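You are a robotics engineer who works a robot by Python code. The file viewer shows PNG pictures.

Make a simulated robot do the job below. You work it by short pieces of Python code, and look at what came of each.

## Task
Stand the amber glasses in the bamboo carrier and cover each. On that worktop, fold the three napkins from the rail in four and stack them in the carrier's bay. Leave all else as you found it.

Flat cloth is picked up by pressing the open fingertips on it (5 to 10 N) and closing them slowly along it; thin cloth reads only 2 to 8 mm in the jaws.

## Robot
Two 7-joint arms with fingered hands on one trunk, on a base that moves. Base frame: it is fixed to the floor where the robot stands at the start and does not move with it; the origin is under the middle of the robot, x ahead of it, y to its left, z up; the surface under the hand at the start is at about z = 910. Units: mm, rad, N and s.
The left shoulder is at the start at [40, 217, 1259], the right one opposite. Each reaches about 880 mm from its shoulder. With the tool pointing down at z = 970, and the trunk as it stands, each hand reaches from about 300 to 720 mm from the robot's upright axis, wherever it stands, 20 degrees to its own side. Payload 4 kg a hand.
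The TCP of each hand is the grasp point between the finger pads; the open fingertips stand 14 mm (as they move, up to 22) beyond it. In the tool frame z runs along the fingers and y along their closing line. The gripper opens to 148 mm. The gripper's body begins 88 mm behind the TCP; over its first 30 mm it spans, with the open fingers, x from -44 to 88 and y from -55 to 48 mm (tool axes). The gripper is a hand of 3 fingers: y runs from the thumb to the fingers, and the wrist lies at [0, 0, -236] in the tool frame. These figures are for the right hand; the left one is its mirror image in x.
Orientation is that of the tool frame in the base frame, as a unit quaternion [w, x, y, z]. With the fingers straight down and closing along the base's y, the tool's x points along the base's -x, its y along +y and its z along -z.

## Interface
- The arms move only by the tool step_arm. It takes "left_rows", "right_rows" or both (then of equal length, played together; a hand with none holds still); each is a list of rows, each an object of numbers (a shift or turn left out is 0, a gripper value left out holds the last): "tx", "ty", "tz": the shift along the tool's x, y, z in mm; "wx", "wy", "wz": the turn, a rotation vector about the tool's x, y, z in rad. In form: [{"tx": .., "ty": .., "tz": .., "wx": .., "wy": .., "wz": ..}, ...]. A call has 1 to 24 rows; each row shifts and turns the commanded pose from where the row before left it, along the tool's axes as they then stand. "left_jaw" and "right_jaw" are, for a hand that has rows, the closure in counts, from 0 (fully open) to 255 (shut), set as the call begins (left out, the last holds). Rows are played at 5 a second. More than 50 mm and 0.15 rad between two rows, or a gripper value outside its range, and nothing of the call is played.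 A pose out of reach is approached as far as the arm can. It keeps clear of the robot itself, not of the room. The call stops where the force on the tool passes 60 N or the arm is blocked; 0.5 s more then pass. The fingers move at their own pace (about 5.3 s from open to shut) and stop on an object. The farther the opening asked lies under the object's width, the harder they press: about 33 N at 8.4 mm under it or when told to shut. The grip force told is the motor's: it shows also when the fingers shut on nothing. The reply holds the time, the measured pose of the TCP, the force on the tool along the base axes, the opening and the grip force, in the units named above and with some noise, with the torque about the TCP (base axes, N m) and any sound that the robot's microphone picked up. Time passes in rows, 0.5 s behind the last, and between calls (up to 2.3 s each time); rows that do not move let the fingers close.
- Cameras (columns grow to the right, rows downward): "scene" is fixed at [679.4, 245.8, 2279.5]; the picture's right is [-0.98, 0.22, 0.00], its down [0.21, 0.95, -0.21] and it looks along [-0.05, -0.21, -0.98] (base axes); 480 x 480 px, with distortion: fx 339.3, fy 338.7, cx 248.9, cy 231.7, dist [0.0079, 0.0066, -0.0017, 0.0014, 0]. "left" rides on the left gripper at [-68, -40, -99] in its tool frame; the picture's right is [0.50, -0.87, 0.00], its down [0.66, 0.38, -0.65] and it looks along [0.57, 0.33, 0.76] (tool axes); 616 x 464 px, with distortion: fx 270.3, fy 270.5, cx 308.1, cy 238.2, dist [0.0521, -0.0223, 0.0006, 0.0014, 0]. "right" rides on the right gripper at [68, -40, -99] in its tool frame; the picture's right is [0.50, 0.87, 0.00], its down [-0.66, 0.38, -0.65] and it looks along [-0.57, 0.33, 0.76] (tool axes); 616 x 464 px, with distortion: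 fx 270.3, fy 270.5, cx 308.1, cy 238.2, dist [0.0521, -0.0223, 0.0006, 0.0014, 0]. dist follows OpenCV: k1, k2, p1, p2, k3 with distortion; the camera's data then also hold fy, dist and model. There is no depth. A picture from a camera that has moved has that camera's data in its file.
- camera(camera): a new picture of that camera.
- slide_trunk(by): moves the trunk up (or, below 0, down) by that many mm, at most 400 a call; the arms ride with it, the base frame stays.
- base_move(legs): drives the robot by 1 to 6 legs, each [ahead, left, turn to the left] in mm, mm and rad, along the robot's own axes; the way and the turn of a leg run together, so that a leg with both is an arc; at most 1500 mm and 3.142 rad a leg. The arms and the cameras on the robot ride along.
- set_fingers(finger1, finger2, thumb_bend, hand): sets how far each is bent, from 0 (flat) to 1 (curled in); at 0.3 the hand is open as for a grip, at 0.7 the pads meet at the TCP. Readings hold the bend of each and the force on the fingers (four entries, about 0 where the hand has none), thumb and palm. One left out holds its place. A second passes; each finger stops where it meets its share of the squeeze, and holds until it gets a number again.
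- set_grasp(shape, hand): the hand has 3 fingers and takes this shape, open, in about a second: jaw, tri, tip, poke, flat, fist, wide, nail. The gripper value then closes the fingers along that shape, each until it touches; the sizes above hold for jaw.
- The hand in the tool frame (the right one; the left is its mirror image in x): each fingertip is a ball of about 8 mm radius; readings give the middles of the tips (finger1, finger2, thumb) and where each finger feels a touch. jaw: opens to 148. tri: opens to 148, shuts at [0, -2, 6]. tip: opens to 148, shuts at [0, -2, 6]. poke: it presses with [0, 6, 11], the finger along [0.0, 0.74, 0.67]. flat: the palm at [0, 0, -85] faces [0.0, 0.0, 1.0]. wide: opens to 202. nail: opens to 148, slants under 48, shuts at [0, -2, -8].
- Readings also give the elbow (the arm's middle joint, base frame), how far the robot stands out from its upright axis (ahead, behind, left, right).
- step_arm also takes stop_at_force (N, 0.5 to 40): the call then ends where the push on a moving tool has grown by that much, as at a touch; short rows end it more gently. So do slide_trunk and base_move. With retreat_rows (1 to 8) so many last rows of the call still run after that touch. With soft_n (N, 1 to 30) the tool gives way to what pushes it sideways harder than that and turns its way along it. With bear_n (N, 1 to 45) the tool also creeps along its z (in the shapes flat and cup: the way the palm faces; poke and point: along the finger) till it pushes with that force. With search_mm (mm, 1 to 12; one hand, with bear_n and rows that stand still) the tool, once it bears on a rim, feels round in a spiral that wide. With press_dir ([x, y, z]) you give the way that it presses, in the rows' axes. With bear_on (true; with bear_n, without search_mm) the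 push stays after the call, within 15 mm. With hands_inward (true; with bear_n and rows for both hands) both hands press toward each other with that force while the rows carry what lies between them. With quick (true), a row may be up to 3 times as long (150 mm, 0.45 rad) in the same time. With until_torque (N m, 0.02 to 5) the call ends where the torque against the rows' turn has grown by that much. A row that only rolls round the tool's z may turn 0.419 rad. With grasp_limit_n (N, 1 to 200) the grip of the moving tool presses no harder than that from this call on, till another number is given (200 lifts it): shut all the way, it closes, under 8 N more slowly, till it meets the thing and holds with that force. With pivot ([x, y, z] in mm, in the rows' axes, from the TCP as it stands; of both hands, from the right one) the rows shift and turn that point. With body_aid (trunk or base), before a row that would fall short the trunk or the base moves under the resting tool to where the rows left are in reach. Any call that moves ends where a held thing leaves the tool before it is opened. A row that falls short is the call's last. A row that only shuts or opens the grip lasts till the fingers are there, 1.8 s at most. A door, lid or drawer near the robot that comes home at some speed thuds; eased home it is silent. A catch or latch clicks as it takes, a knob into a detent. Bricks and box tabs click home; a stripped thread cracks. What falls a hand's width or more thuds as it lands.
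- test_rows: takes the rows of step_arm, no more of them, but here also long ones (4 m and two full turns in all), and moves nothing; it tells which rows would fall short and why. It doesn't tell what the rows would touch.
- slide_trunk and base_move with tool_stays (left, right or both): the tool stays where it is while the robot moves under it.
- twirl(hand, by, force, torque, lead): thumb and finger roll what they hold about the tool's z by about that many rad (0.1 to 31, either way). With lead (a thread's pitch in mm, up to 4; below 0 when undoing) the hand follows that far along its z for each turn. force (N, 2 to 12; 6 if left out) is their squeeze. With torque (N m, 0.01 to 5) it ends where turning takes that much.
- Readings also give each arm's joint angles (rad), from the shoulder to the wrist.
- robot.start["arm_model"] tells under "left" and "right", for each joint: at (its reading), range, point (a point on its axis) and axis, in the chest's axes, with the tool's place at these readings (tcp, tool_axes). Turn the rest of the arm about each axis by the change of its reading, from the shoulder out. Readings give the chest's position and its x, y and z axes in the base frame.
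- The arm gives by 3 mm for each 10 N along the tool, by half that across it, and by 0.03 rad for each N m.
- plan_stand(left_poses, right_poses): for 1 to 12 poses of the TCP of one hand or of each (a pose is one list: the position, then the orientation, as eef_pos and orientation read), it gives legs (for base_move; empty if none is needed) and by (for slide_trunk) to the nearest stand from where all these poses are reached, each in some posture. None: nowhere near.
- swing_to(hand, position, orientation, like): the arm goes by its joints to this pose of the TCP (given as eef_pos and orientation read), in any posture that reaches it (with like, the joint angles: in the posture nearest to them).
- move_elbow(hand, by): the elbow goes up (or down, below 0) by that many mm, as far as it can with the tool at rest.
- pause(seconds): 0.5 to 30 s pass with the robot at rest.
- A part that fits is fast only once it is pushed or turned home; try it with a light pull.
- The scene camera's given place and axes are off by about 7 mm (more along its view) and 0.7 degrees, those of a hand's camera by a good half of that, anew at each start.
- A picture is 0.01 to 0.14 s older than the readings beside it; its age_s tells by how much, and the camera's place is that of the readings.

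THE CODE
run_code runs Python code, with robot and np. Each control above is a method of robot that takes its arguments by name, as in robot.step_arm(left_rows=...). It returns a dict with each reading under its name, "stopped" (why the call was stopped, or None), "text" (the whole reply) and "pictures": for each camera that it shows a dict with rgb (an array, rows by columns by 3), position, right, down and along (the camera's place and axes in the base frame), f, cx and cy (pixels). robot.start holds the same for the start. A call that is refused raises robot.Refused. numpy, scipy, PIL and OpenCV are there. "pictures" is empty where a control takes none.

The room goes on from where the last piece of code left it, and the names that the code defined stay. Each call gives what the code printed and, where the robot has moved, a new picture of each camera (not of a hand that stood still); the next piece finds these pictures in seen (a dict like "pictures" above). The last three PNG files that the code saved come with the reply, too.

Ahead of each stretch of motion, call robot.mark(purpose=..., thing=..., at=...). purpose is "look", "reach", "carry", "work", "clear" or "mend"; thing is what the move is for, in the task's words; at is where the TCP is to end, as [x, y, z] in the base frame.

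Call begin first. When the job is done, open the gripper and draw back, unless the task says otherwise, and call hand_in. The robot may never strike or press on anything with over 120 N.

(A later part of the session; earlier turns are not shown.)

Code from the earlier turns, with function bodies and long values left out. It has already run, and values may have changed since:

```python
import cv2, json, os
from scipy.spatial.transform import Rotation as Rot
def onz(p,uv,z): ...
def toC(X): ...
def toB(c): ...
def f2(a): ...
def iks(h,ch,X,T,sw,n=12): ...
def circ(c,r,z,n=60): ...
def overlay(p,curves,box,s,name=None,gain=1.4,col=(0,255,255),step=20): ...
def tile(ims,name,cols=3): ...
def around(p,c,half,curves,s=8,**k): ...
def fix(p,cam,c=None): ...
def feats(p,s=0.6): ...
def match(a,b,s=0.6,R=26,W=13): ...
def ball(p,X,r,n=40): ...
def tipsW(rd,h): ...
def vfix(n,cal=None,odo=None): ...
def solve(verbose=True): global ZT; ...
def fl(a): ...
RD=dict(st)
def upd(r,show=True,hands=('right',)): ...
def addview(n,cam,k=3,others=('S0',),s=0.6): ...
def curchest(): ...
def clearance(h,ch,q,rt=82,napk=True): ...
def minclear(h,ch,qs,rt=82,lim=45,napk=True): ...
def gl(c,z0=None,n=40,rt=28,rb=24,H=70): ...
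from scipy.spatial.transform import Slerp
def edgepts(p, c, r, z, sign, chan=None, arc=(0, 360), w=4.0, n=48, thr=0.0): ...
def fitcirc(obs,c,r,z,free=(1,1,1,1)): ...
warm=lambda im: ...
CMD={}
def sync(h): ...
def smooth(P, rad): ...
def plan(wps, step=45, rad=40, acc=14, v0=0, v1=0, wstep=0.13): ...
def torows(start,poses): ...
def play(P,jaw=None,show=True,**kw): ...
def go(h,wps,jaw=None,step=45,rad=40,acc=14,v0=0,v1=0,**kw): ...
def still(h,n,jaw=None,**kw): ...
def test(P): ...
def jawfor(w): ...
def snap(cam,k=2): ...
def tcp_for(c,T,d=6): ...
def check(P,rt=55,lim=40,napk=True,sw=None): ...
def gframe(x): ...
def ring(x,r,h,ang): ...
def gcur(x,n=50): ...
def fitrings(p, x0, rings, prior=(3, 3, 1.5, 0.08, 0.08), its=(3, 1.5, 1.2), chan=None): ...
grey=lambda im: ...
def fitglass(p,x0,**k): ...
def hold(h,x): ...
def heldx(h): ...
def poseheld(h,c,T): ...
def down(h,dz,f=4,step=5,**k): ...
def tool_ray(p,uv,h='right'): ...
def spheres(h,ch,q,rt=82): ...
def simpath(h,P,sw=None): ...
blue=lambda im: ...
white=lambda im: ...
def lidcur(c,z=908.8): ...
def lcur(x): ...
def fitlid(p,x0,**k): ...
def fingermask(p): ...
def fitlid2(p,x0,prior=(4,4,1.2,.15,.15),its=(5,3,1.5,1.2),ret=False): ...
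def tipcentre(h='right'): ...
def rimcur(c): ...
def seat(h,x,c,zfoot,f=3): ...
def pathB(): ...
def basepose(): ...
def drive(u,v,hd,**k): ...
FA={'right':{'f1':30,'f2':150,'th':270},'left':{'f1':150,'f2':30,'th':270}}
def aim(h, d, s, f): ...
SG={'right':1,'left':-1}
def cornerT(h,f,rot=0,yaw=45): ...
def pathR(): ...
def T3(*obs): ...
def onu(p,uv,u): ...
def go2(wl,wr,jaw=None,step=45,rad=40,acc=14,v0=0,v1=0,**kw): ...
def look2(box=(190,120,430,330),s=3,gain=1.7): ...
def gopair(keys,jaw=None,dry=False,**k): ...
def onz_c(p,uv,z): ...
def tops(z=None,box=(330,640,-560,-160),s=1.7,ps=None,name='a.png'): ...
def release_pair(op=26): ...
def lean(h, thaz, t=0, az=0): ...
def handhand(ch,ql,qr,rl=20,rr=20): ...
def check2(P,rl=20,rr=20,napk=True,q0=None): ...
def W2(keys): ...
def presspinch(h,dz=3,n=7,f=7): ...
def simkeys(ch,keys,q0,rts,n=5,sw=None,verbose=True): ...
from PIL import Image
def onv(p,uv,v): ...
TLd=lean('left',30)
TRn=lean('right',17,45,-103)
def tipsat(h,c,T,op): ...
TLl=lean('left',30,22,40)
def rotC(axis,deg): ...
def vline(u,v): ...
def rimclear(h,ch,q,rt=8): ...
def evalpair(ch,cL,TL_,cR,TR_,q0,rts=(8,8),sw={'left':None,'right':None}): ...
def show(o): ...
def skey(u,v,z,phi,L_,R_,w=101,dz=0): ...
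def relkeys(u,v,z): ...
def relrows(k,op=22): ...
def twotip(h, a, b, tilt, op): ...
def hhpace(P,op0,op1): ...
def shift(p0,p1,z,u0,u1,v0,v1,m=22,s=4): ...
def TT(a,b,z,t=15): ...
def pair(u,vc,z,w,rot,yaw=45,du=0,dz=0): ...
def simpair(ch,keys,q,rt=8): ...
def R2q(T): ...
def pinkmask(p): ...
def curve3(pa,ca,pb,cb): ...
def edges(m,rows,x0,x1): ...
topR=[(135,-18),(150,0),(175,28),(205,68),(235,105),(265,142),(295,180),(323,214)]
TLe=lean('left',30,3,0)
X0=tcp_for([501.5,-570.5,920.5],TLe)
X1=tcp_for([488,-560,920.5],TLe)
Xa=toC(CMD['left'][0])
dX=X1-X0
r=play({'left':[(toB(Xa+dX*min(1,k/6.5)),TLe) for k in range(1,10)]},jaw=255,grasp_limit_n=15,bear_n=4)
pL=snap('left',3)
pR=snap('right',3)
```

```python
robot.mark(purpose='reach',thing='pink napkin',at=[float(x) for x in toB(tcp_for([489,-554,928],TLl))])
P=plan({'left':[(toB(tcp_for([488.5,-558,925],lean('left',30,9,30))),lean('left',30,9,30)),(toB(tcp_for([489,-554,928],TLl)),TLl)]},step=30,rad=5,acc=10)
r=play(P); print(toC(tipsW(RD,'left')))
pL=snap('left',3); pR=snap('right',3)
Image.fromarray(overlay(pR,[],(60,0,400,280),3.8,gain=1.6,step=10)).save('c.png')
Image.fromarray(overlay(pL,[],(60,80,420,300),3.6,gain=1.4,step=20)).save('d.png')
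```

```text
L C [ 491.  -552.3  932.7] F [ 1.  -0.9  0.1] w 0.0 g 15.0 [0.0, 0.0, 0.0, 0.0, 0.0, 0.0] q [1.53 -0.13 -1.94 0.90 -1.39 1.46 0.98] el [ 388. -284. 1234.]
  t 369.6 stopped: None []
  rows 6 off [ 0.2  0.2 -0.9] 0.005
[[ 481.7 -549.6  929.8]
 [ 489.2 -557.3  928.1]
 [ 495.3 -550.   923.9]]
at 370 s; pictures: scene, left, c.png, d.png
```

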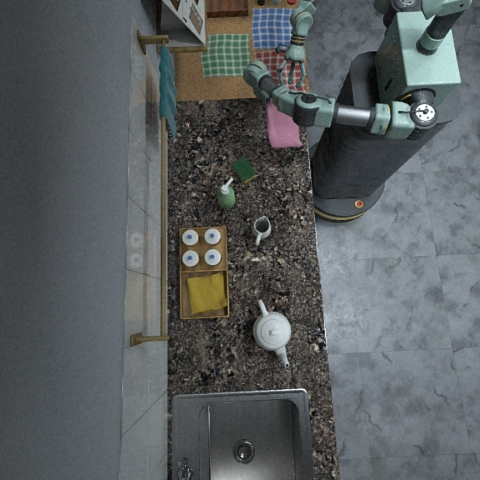

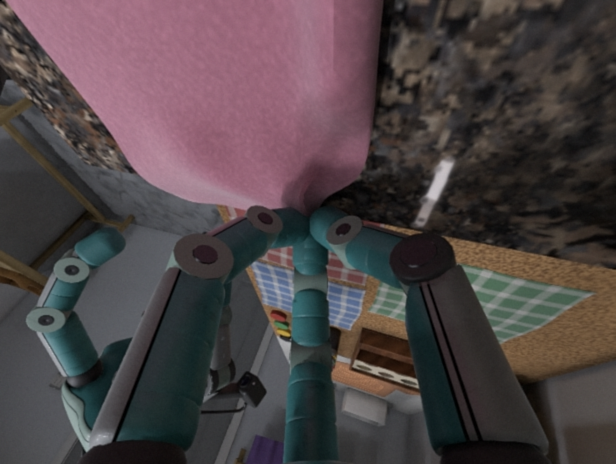

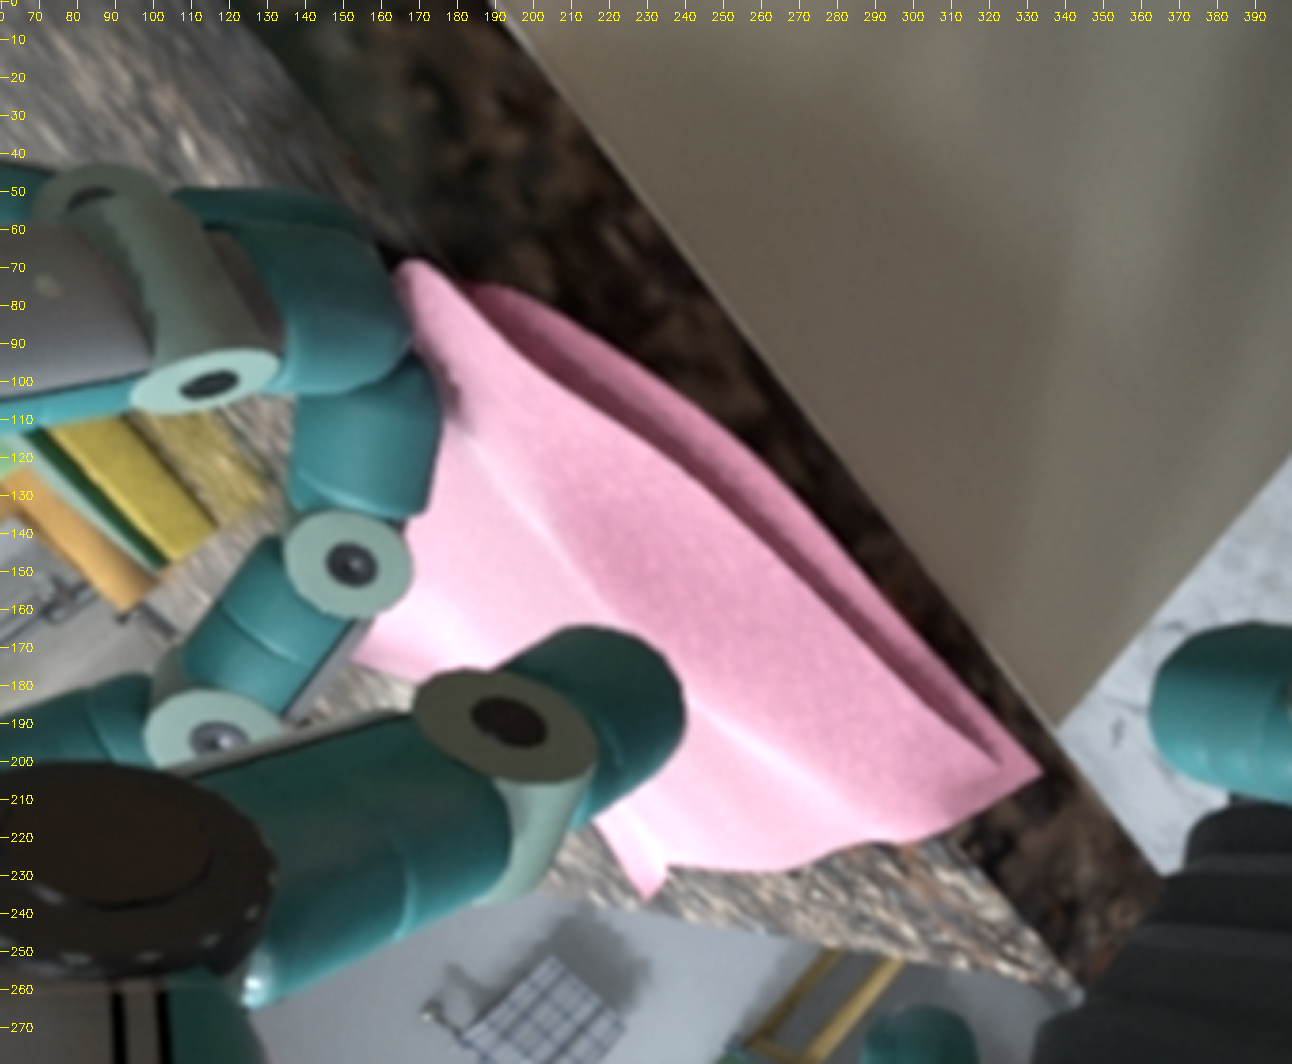

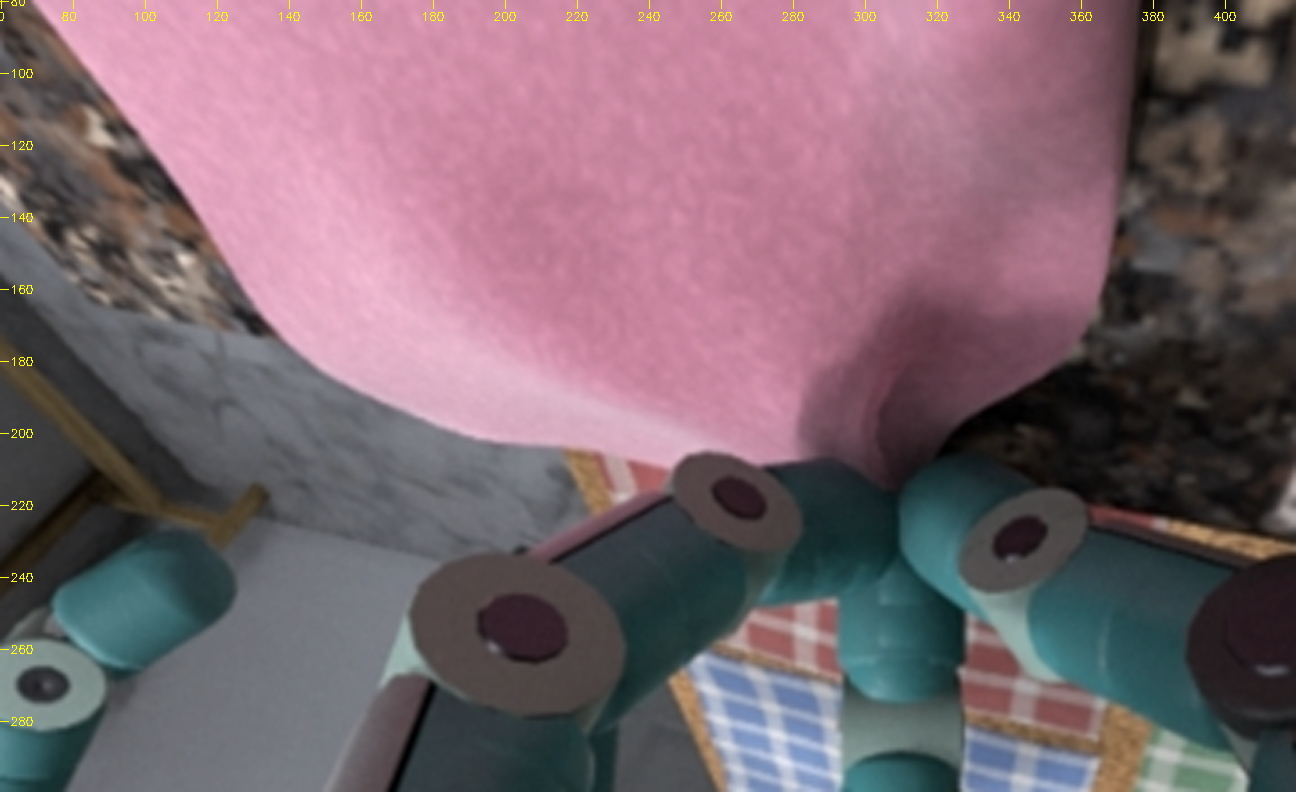

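```python
def flapedge(p,uvs,L):
    for uv in uvs:
        c=[onv(p,uv,v) for v in np.arange(-560,-590,-.5)]; d=[np.hypot(x[1]+558,x[2]-909.5) for x in c]
        print(uv,[ (c[i].round(1),round(d[i],1)) for i in (16,24,32)])
flapedge(pR,[(334,203),(318,183),(300,163)],22)
def f1pose(f,op,T=TRn): return np.array(f,float)-tipsat('right',[0,0,0],T,op)[0]
Xs=f1pose([386,-567.5,877.5],70); print(tipsat('right',Xs,TRn,70))
P=plan({'right':[(toB(f1pose([386,-603,879],70)),TRn),(toB(Xs),TRn)]},step=22,rad=15,acc=7); print(len(P['right']),hhpace(P,{'left':0,'right':62},{'left':0,'right':70}))
print([tipsat('right',toC(x[0]),TRn,70)[[0,2]].round().tolist() for x in P['right']])
```

```text
(334, 203) [(array([ 372.9, -568. ,  892.2]), np.float64(20.0)), (array([ 374.6, -572. ,  894.4]), np.float64(20.6)), (array([ 376.3, -576. ,  896.7]), np.float64(22.1))]
(318, 183) [(array([ 390.6, -568. ,  892.3]), np.float64(19.9)), (array([ 391.8, -572. ,  894.5]), np.float64(20.5)), (array([ 393.1, -576. ,  896.7]), np.float64(22.1))]
(300, 163) [(array([ 407.9, -568. ,  893.5]), np.float64(18.9)), (array([ 408.6, -572. ,  895.6]), np.float64(19.7)), (array([ 409.4, -576. ,  897.8]), np.float64(21.5))]
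[[ 386.  -567.5  877.5]
 [ 360.  -514.7  923.1]
 [ 432.5 -531.4  923.1]]
7 [45, 42, 36, 30, 28, 23, 21]
[[[388.0, -631.0, 901.0], [435.0, -595.0, 946.0]], [[387.0, -624.0, 895.0], [434.0, -588.0, 941.0]], [[387.0, -612.0, 886.0], [433.0, -576.0, 932.0]], [[386.0, -595.0, 879.0], [433.0, -558.0, 925.0]], [[386.0, -580.0, 878.0], [433.0, -544.0, 924.0]], [[386.0, -571.0, 878.0], [433.0, -535.0, 923.0]], [[386.0, -567.0, 878.0], [433.0, -531.0, 923.0]]]
at 370 s; pictures: none, as the robot has not moved
```

```python
robot.mark(purpose='reach',thing='pink napkin',at=[float(x) for x in toB(tcp_for([390,-563,923],TRn))])
P=plan({'right':[(toB(f1pose([386,-603,882],70)),TRn),(toB(f1pose([386,-568.5,879.5],70)),TRn)]},step=22,rad=15,acc=7)
r=play(P,jaw=jawfor(70)); print(toC(tipsW(RD,'right')))
pR=snap('right',3)
Image.fromarray(overlay(pR,[],(160,60,460,300),4,gain=1.6,step=20)).save('c.png')
```

```text
R C [ 392.6 -542.2  914.5] F [ 0.9 -1.  -0.2] w 69.3 g 0.0 [0.0, 0.0, 0.0, 0.1, 0.0, 0.0] q [1.44 0.98 -2.05 2.13 -1.94 0.40 0.75] el [ 250. -928. 1215.]
  t 371.6 stopped: None []
  rows 7 off [0.7 0.8 0.4] 0.002
[[ 386.5 -567.6  879.6]
 [ 359.9 -514.3  925.1]
 [ 433.4 -531.5  925.5]]
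at 372 s; pictures: scene, right, c.png
```

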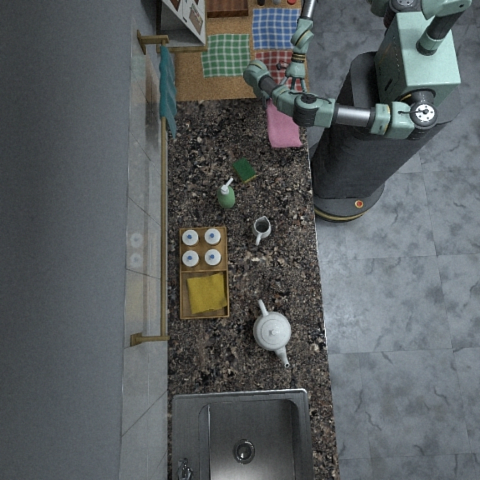

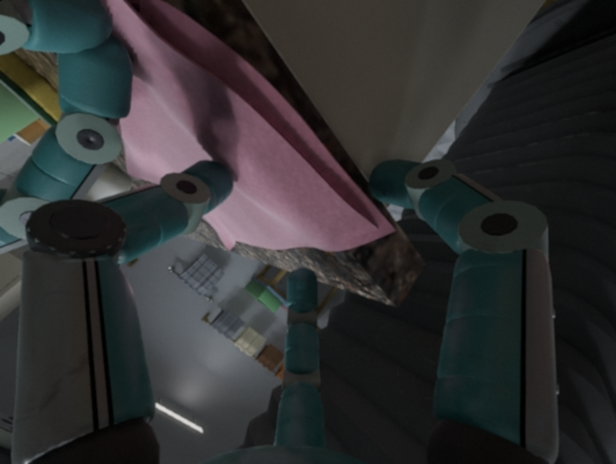

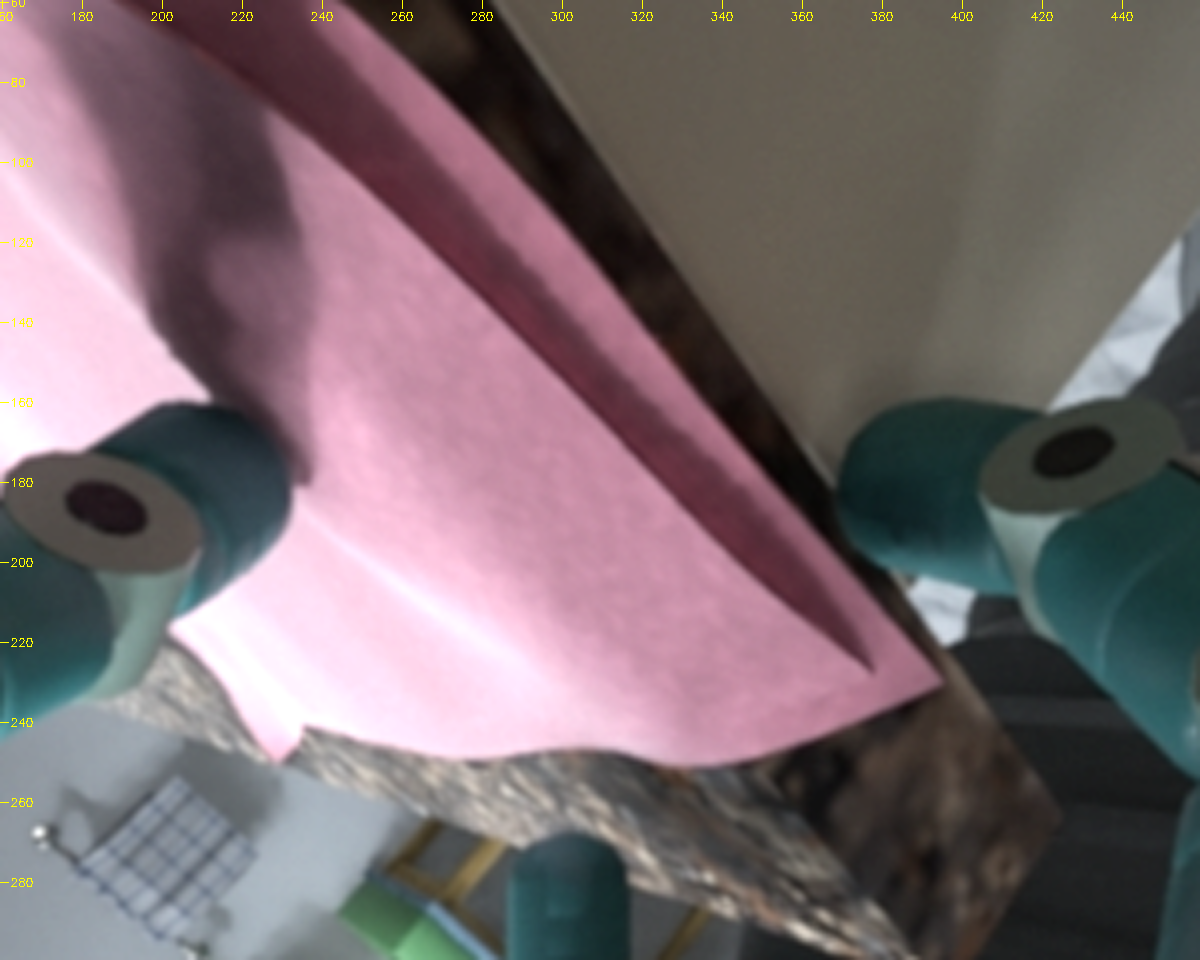

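```python
print([onv(pR,(395,230),v) for v in (-570,-573,-576)],[onv(pR,(378,227),v) for v in (-570,-573,-576)])
def closeunder(u0,u1,vf,op0,zend=918,zth=924.5):
    rows=[]; n=int(np.ceil((op0-5.6)/5.6))+2
    for k in range(1,n+1):
        op=max(0,op0-5.6-5.6*k); r_=8+op/2; s=min(1,k/(n-2))
        z=max(zth-1.06*r_, 0) + (zend-(zth-1.06*8))*s**2
        rows.append((toB(f1pose([u0+(u1-u0)*s,vf,z],op)),TRn))
    return rows
rows=closeunder(388,391,-569,69.3); print(len(rows))
r=play({'right':rows},jaw=255,grasp_limit_n=15); print(toC(tipsW(RD,'right')))
pL=snap('left',2); pR=snap('right',3)
Image.fromarray(overlay(pR,[],(140,40,420,300),4,gain=1.6,step=20)).save('c.png')
```

```text
[array([ 370.3, -570. ,  891.7]), array([ 372.7, -573. ,  893.9]), array([ 375. , -576. ,  896.1])] [array([ 378.2, -570. ,  897.6]), array([ 380.3, -573. ,  899.6]), array([ 382.4, -576. ,  901.6])]
14
R C [ 392.  -566.5  928.8] F [ 1.7 -0.2  0.1] w 0.0 g 15.7 [0.1, 0.1, 0.0, 0.0, 0.0, 0.0] q [1.50 1.04 -2.08 2.14 -1.73 0.41 0.54] el [ 232. -943. 1230.]
  t 374.9 stopped: None []
  rows 14 off [0.7 1.1 0.9] 0.002
[[ 391.5 -567.2  915. ]
 [ 390.3 -558.6  927.1]
 [ 400.  -560.6  926.8]]
at 375 s; pictures: scene, right, c.png
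```

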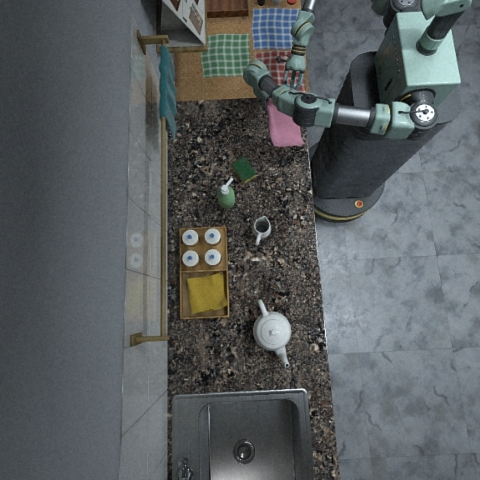

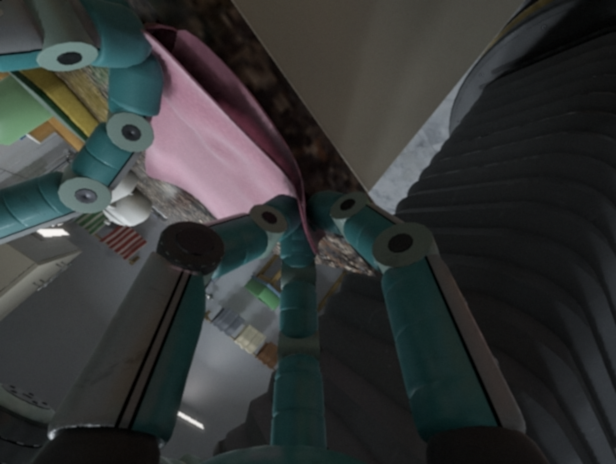

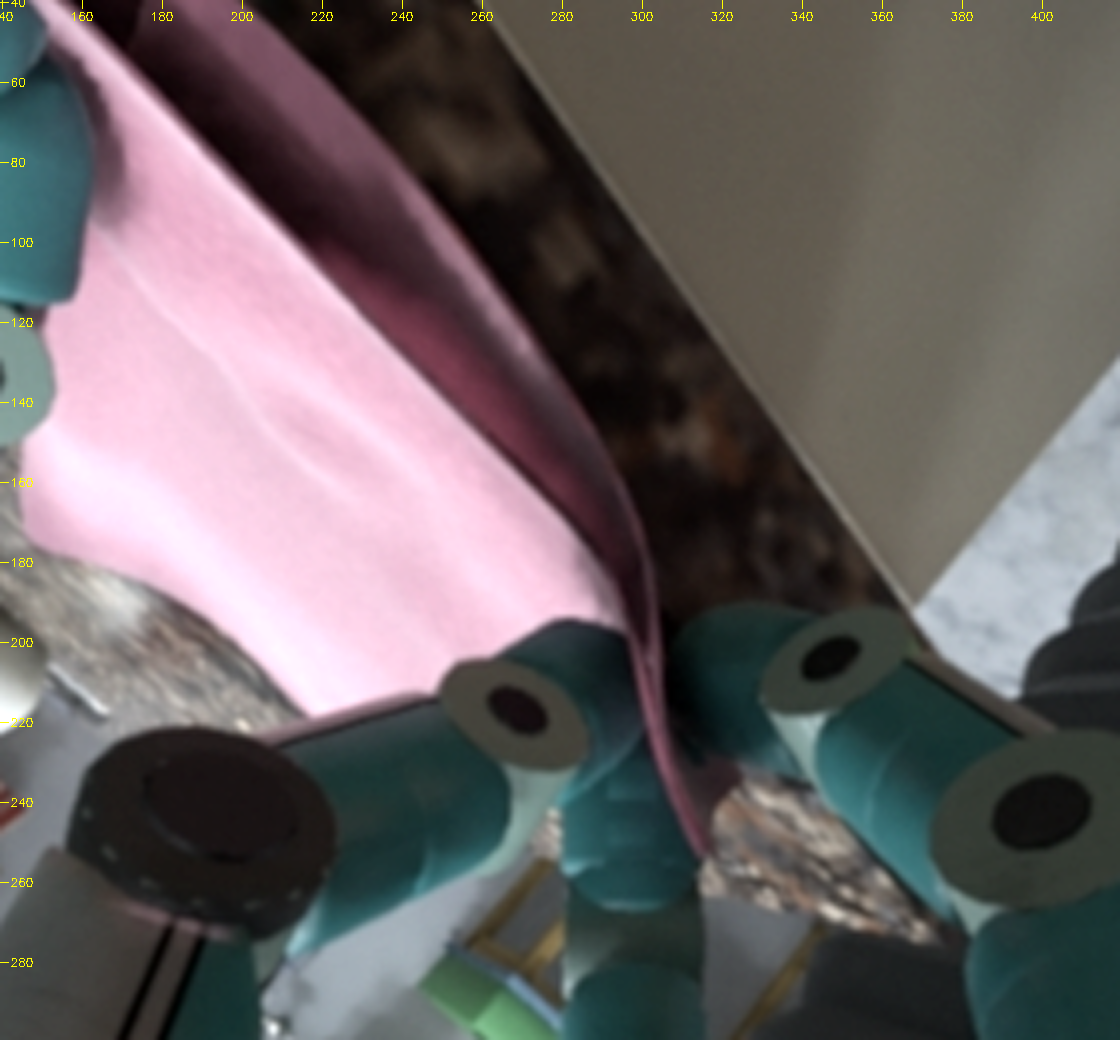

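```python
W=95
keys=[skey(450,-528,1025,14,(38,30,62),(28,38,-118),w=W),skey(482,-480,1160,36,(56,42,100),(58,36,-148),w=W),skey(516,-436,1255,62,(77,50,125),(86,46,-158),w=W),skey(533,-406,1315,80,(91,55,141),(104,54,-156),w=W)]
P=plan(W2(keys),step=40,rad=50,acc=8); print(len(P['left'])); qe=check2(P,8,8,napk=True); t=test(P); print(t[:60])
if t.startswith('every'):
    robot.mark(purpose='carry',thing='pink napkin',at=[float(x) for x in P['left'][-1][0]])
    r=play(P)
    pL=snap('left',2); pR=snap('right',3); pS=snap('scene',4)
    Image.fromarray(overlay(pR,[],(100,30,380,320),3.8,gain=1.5,step=20)).save('c.png')
    Image.fromarray(overlay(pS,[],(240,20,325,135),8,gain=1.6,step=10)).save('d.png')
```

```text
20
left ik 0.2 [2.20 0.74 -1.75 2.00 -1.92 0.97 2.79] max|q7| 2.79 min q6 0.88 {}
right ik 0.1 [2.49 0.48 -2.04 2.07 -2.07 0.96 -0.26] max|q7| 0.85 min q6 0.42 {}
hands (42, 'fing', 'fing', 19)
every row is in reach
left fingertips at the last pose, as n
L C [ 537.9 -355.6 1317.1] F [ 1.3 -0.5  1.6] w 0.0 g 2.5 [0.0, 0.0, 0.0, 0.0, 0.0, 0.0] q [2.19 0.75 -1.72 2.00 -1.94 1.00 2.78] el [ 270.   19. 1423.]
R C [ 520.5 -452.3 1318.4] F [ 0.2  0.  -0.3] w 0.0 g 15.0 [0.0, 0.1, 0.0, 0.1, 0.0, 0.0] q [2.50 0.47 -2.04 2.07 -2.06 0.97 -0.26] el [ 241. -783. 1521.]
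  t 380.5 stopped: None []
  rows 20 off [ 0.4  0.5 -1.3] 0.004
  rows 20 off [ 0.2  2.4 -0.1] 0.003
at 381 s; pictures: scene, right, left, c.png, d.png
```

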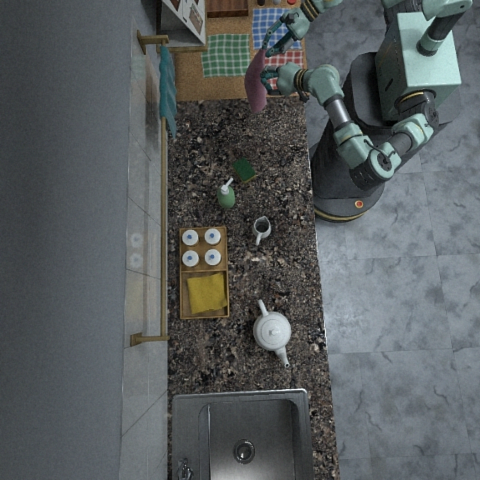

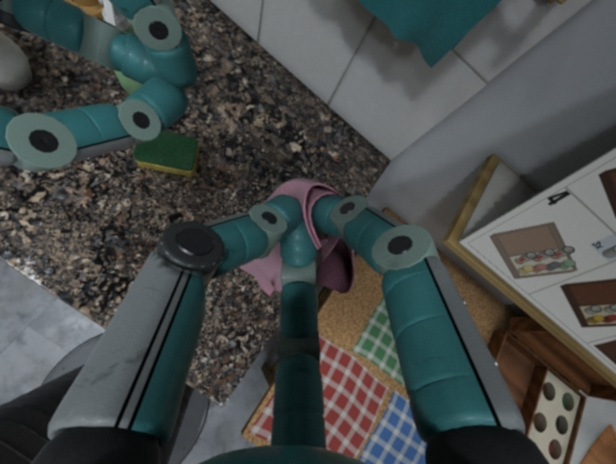

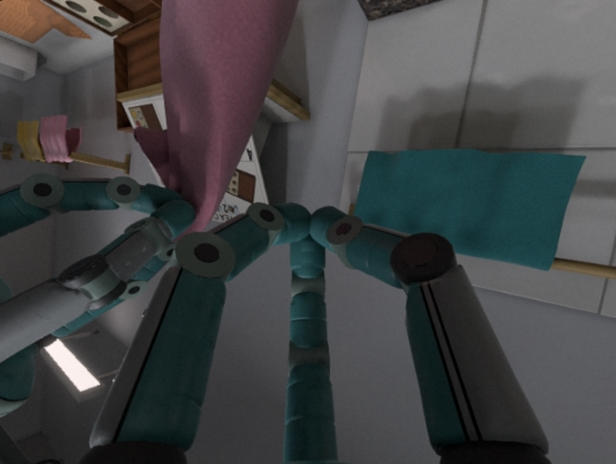

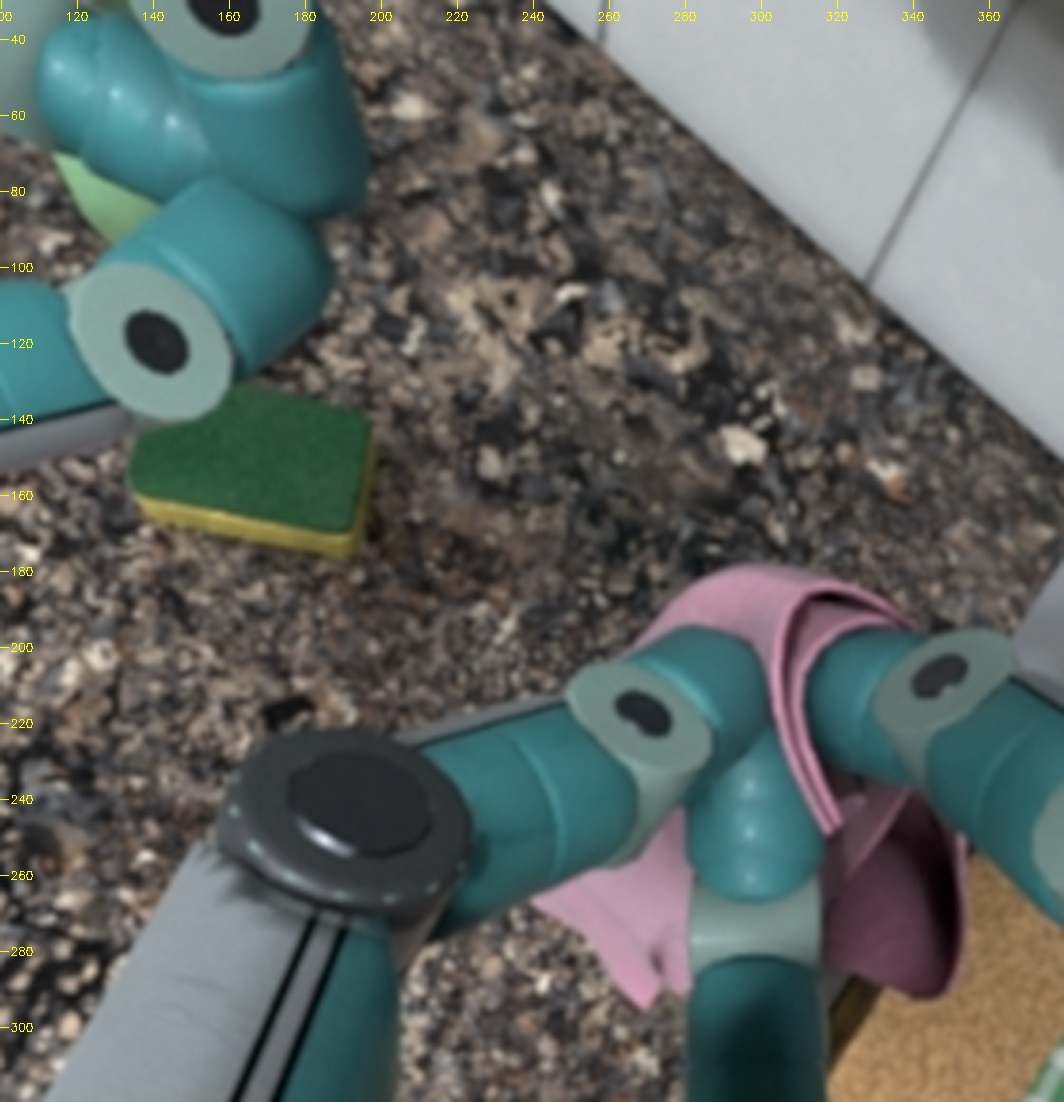

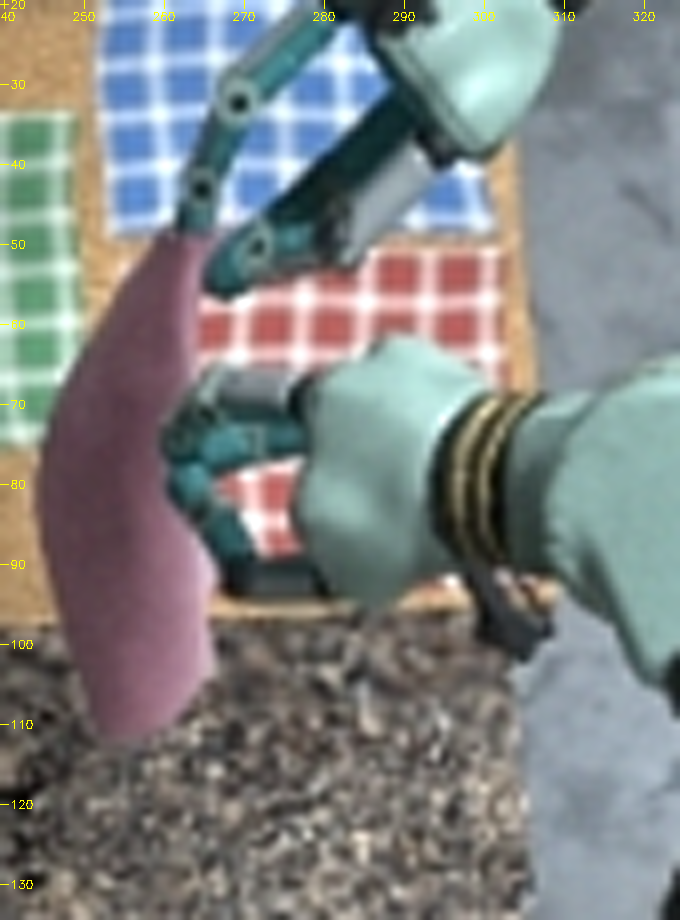

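```python
pL=snap('left',4); pR=snap('right',4)
Image.fromarray(overlay(pL,[],(100,0,340,260),4.2,gain=1.9,step=20)).save('c.png')
Image.fromarray(overlay(pR,[],(220,165,380,315),7,gain=1.6,step=10)).save('d.png')
print(toC(pL['position']),toC(pR['position']),toC(tipsW(RD,'right')))
for uv in [(352,255),(345,292),(335,235),(270,295),(240,267)]:
    print(uv,[toC(onz(pR,uv,z)).round() for z in (1220,1190,1100,1030)])
print([onv(pL,(134,130),v) for v in (-480,-500,-520)])
print([toC(onz(pS,(244,82),z)) for z in (1180,1200)],[toC(onz(pS,(256,112),z)) for z in (1020,1040)])
```

```text
[ 429.6 -286.  1305. ] [ 479.9 -444.3 1436.6] [[ 534.7 -455.3 1319.2]
 [ 522.4 -451.6 1310.3]
 [ 523.1 -443.1 1315.3]]
(352, 255) [array([ 567., -510., 1220.]), array([ 579., -519., 1190.]), array([ 615., -547., 1100.]), array([ 643., -568., 1030.])]
(345, 292) [array([ 537., -523., 1220.]), array([ 544., -534., 1190.]), array([ 568., -566., 1100.]), array([ 586., -591., 1030.])]
(335, 235) [array([ 572., -487., 1220.]), array([ 584., -493., 1190.]), array([ 622., -511., 1100.]), array([ 652., -525., 1030.])]
(270, 295) [array([ 497., -472., 1220.]), array([ 500., -476., 1190.]), array([ 507., -488., 1100.]), array([ 512., -497., 1030.])]
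(240, 267) [array([ 500., -441., 1220.]), array([ 503., -440., 1190.]), array([ 512., -439., 1100.]), array([ 518., -437., 1030.])]
[array([ 514.4, -480. , 1268.4]), array([ 523.1, -500. , 1264.6]), array([ 531.9, -520. , 1260.8])]
[array([ 603.1, -438.5, 1180. ]), array([ 603.4, -424.1, 1200. ])] [array([ 556.5, -413.2, 1020. ]), array([ 557.6, -400.9, 1040. ])]
at 381 s; pictures: c.png, d.png
```

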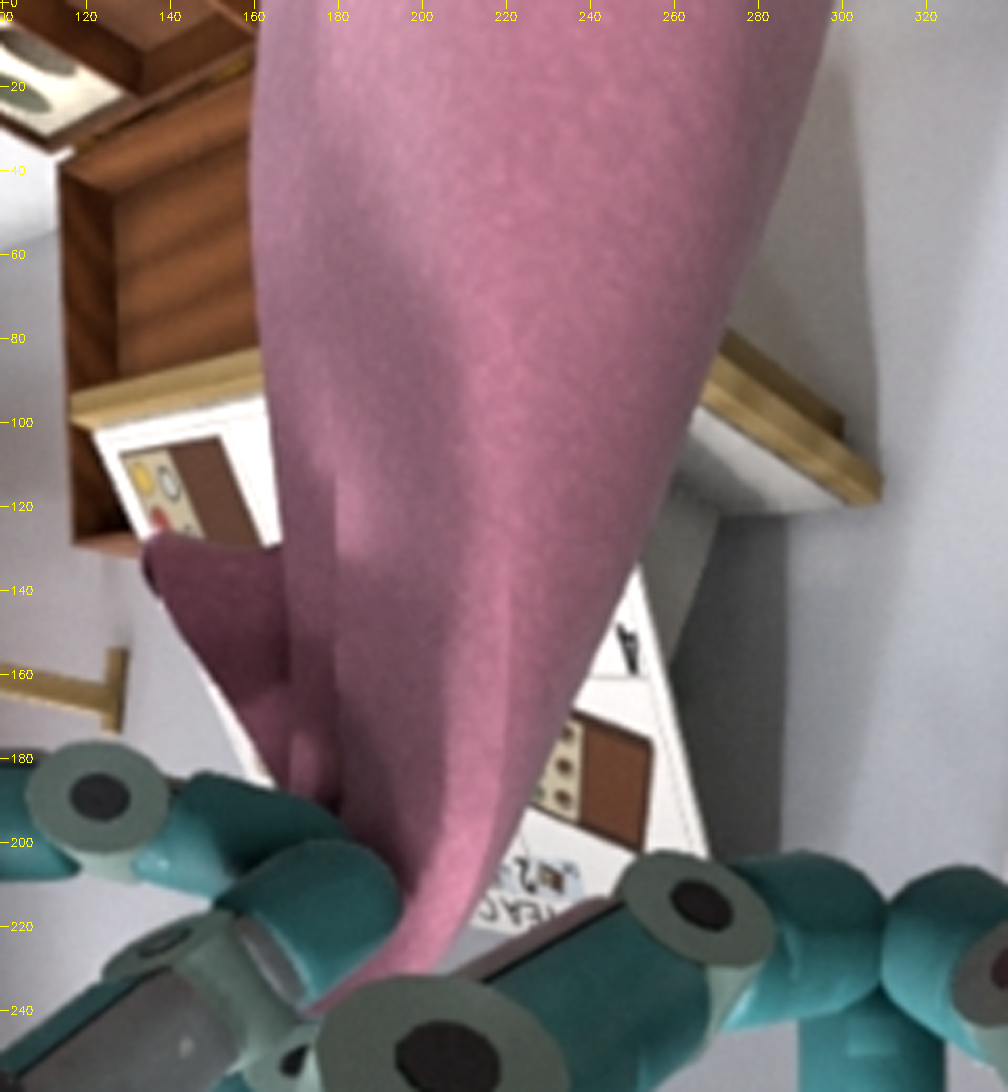

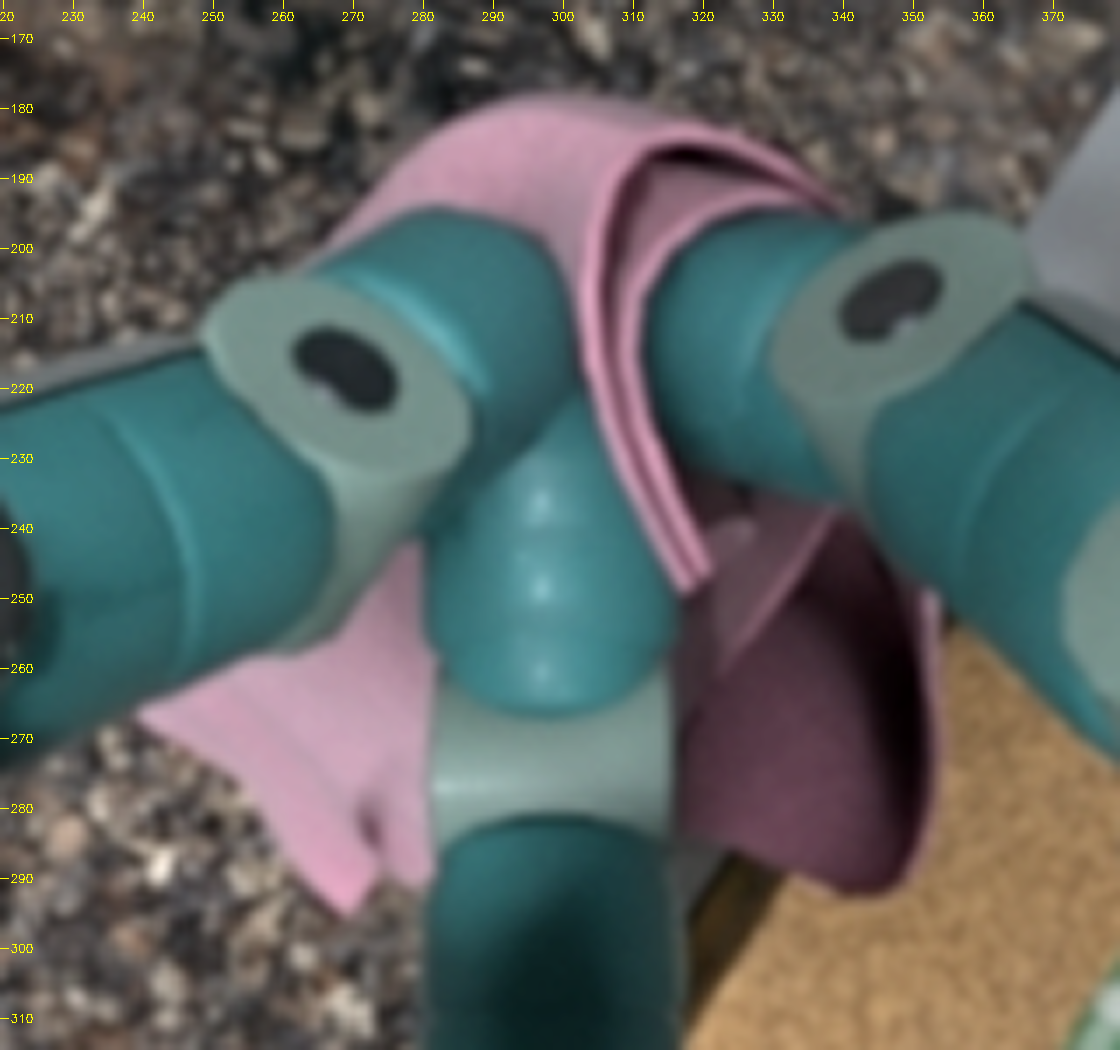

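```python
keys=[([500,-190,1270],lean('left',75,42,120),[440,-330,1275],lean('right',100,46,-150)),
      ([470,-70,1190],lean('left',55,25,95),[415,-240,1225],lean('right',96,40,-145))]
P1=plan(W2(keys),step=40,rad=40,acc=8); print(len(P1['left'])); q1=check2(P1,29,8,napk=True); print(test(P1)[:200])
keys2=[([475,-110,1150],lean('left',48,20,85),[410,-275,1180],lean('right',88,38,-138)),
       ([480,-220,1090],lean('left',40,15,70),[402,-385,1085],lean('right',62,38,-122)),
       ([485,-330,1040],lean('left',33,12,50),[396,-480,995],lean('right',34,41,-110)),
       ([488,-390,1010],lean('left',30,10,40),[393,-530,931],TRn)]
simkeys(curchest(),keys2,q1,[(29,8)]*4)
```

```text
13
left ik 0.1 [2.17 1.10 -1.97 1.51 -1.51 1.85 0.78] max|q7| 2.75 min q6 1.0 {}
right ik 0.2 [2.35 -0.05 -1.81 1.90 -1.93 1.08 0.14] max|q7| 0.26 min q6 0.96 {}
hands (39, 'fing', 'fing', 0)
every row is in reach
left fingertips at the last pose, as now bent (base frame): [[444.0, -146.0, 1188.0], [452.0, -155.0, 1192.0], [457.0, -144.0, 1187.0]]
right fingertips at the last pose, as now 
 L [2.09 1.01 -1.98 1.58 -1.53 1.76 0.82] 0  R [2.24 0.06 -1.85 2.05 -2.05 1.03 0.38] 0 (132, 'fing', 'fing')
 L [1.95 0.77 -1.94 1.69 -1.54 1.57 1.05] 0  R [1.92 0.45 -1.92 2.33 -2.35 0.96 0.80] 0 (123, 'fing', 'fing')
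 L [1.83 0.47 -1.93 1.61 -1.57 1.49 1.16] 0  R [1.61 0.84 -1.96 2.32 -2.30 0.72 0.92] 0 (117, 'fing', 'fing')
 L [1.77 0.29 -1.93 1.51 -1.60 1.47 1.20] 0  R [1.49 0.97 -2.06 2.15 -1.90 0.42 0.75] 0 (120, 'fing', 'fing')
at 381 s; pictures: scene
```

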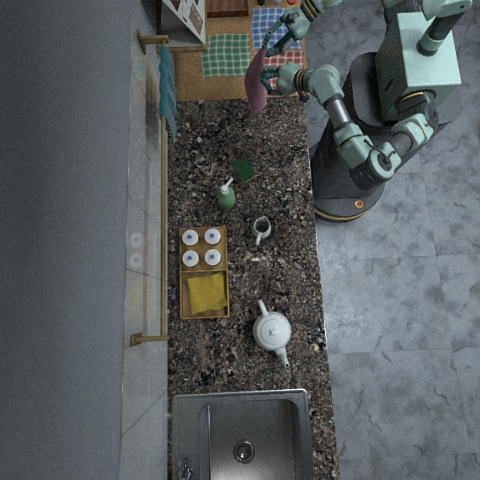

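```python
robot.mark(purpose='mend',thing='pink napkin',at=[float(x) for x in toB(tcp_for([393,-530,931],TRn))])
r=play(P1,jaw={'left':jawfor(42)})
pL=snap('left',3); pR=snap('right',3); pS=snap('scene',3)
```

```text
L C [ 470.5  -66.  1194.7] F [ 1.2 -1.   1.1] w 42.3 g 0.1 [0.0, 0.1, 0.0, 0.0, 0.1, 0.1] q [2.18 1.10 -1.97 1.52 -1.52 1.85 0.78] el [ 194.  107. 1358.]
R C [ 413.2 -239.2 1229.3] F [ 0.6 -0.3 -0.3] w 0.0 g 15.4 [0.1, 0.1, 0.0, 0.1, 0.1, 0.0] q [2.36 -0.06 -1.81 1.90 -1.92 1.07 0.14] el [ 289. -590. 1512.]
  t 384.1 stopped: None []
  rows 13 off [ 0.7  1.5 -0.7] 0.004
  rows 13 off [ 1.3  3.  -0.3] 0.002
at 385 s; pictures: scene, right, left
```

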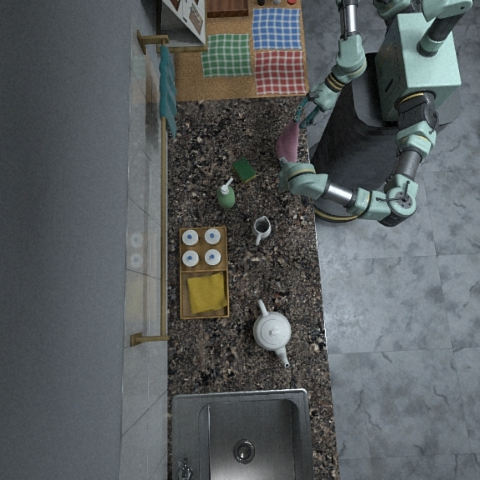

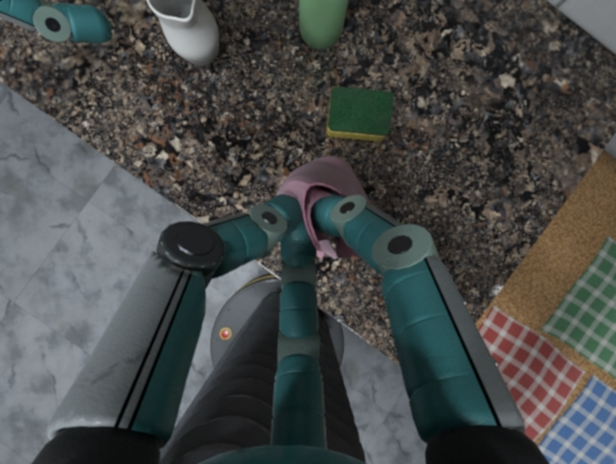

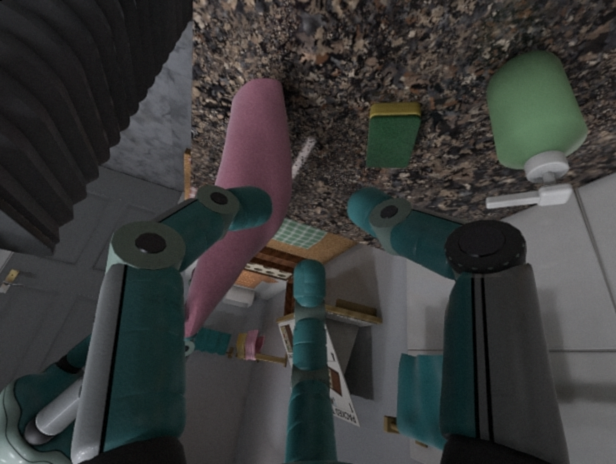

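```python
def orient_path(T0,T1,n): 
    s=Slerp([0,1],Rot.from_matrix([T0,T1])); return [s(t).as_matrix() for t in np.linspace(0,1,n+1)[1:]]
TLa=cornerT('left','th',0,70); o=orient_path(CMD['left'][1],TLa,3)
keys=[([465,-120,1190],o[0],[460,-330,1260],lean('right',140,40,-147)),
      ([470,-190,1190],o[1],[505,-410,1285],lean('right',195,40,-150)),
      ([480,-285,1185],TLa,[535,-470,1295],lean('right',250,40,-152))]
P1=plan(W2(keys),step=40,rad=40,acc=8,wstep=0.125); print(len(P1['left'])); q1=check2(P1,45,8,napk=True); print(test(P1)[:200])
print(f2(RD['left_joint angles']),f2(RD['right_joint angles']))
```

```text
27
left ik 0.1 [1.19 1.19 -1.33 2.02 -0.19 0.47 -0.23] max|q7| 0.84 min q6 0.47 {}
right ik 61.0 [2.48 0.46 -2.11 1.86 -1.57 0.95 -2.98] max|q7| 2.98 min q6 0.93 {}
hands (130, 'fing', 'fing', 0)
right hand would fall short: row 21, 22, 23, 24 (row 21: joint 7 at its end (1 is at the shoulder); short by 7.0 mm and 0.105 rad; another posture of the arm reaches the last pose; with body_aid the r
[2.18 1.10 -1.97 1.52 -1.52 1.85 0.78] [2.36 -0.06 -1.81 1.90 -1.92 1.07 0.14]
at 385 s; pictures: scene
```

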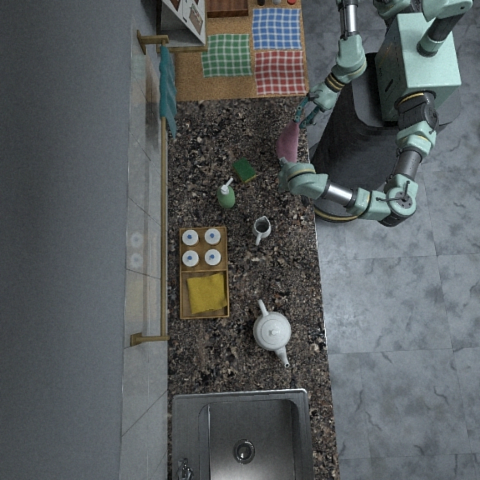

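```python
import inspect
pL=snap('left',3); pR=snap('right',3); pS=snap('scene',3)
def up(p,s=1.6,g=1.3): return cv2.resize(np.clip(p['rgb']*g,0,255).astype(np.uint8),None,fx=s,fy=s,interpolation=cv2.INTER_CUBIC)
Image.fromarray(up(pL)).save('a.png'); Image.fromarray(up(pR)).save('b.png'); Image.fromarray(up(pS,2,1.1)).save('c.png')
print(toC(pL['position']),toC(pL['along']),toC(pR['position']),toC(pR['along']))
print(toC(tipsW(RD,'right')),toC(tipsW(RD,'left')))
print(FA,SG)
```

```text
[ 432.7   43.9 1249.3] [ 0.3 -0.9 -0.4] [ 413.1 -242.3 1354.4] [-0. -0. -1.]
[[ 426.7 -242.5 1225.2]
 [ 412.4 -237.7 1221.2]
 [ 415.1 -229.7 1226.3]] [[ 441.4  -67.  1187.2]
 [ 482.9  -93.2 1201.2]
 [ 487.3  -47.2 1179.7]]
{'right': {'f1': 30, 'f2': 150, 'th': 270}, 'left': {'f1': 150, 'f2': 30, 'th': 270}} {'right': 1, 'left': -1}
at 385 s; pictures: a.png, b.png, c.png
```

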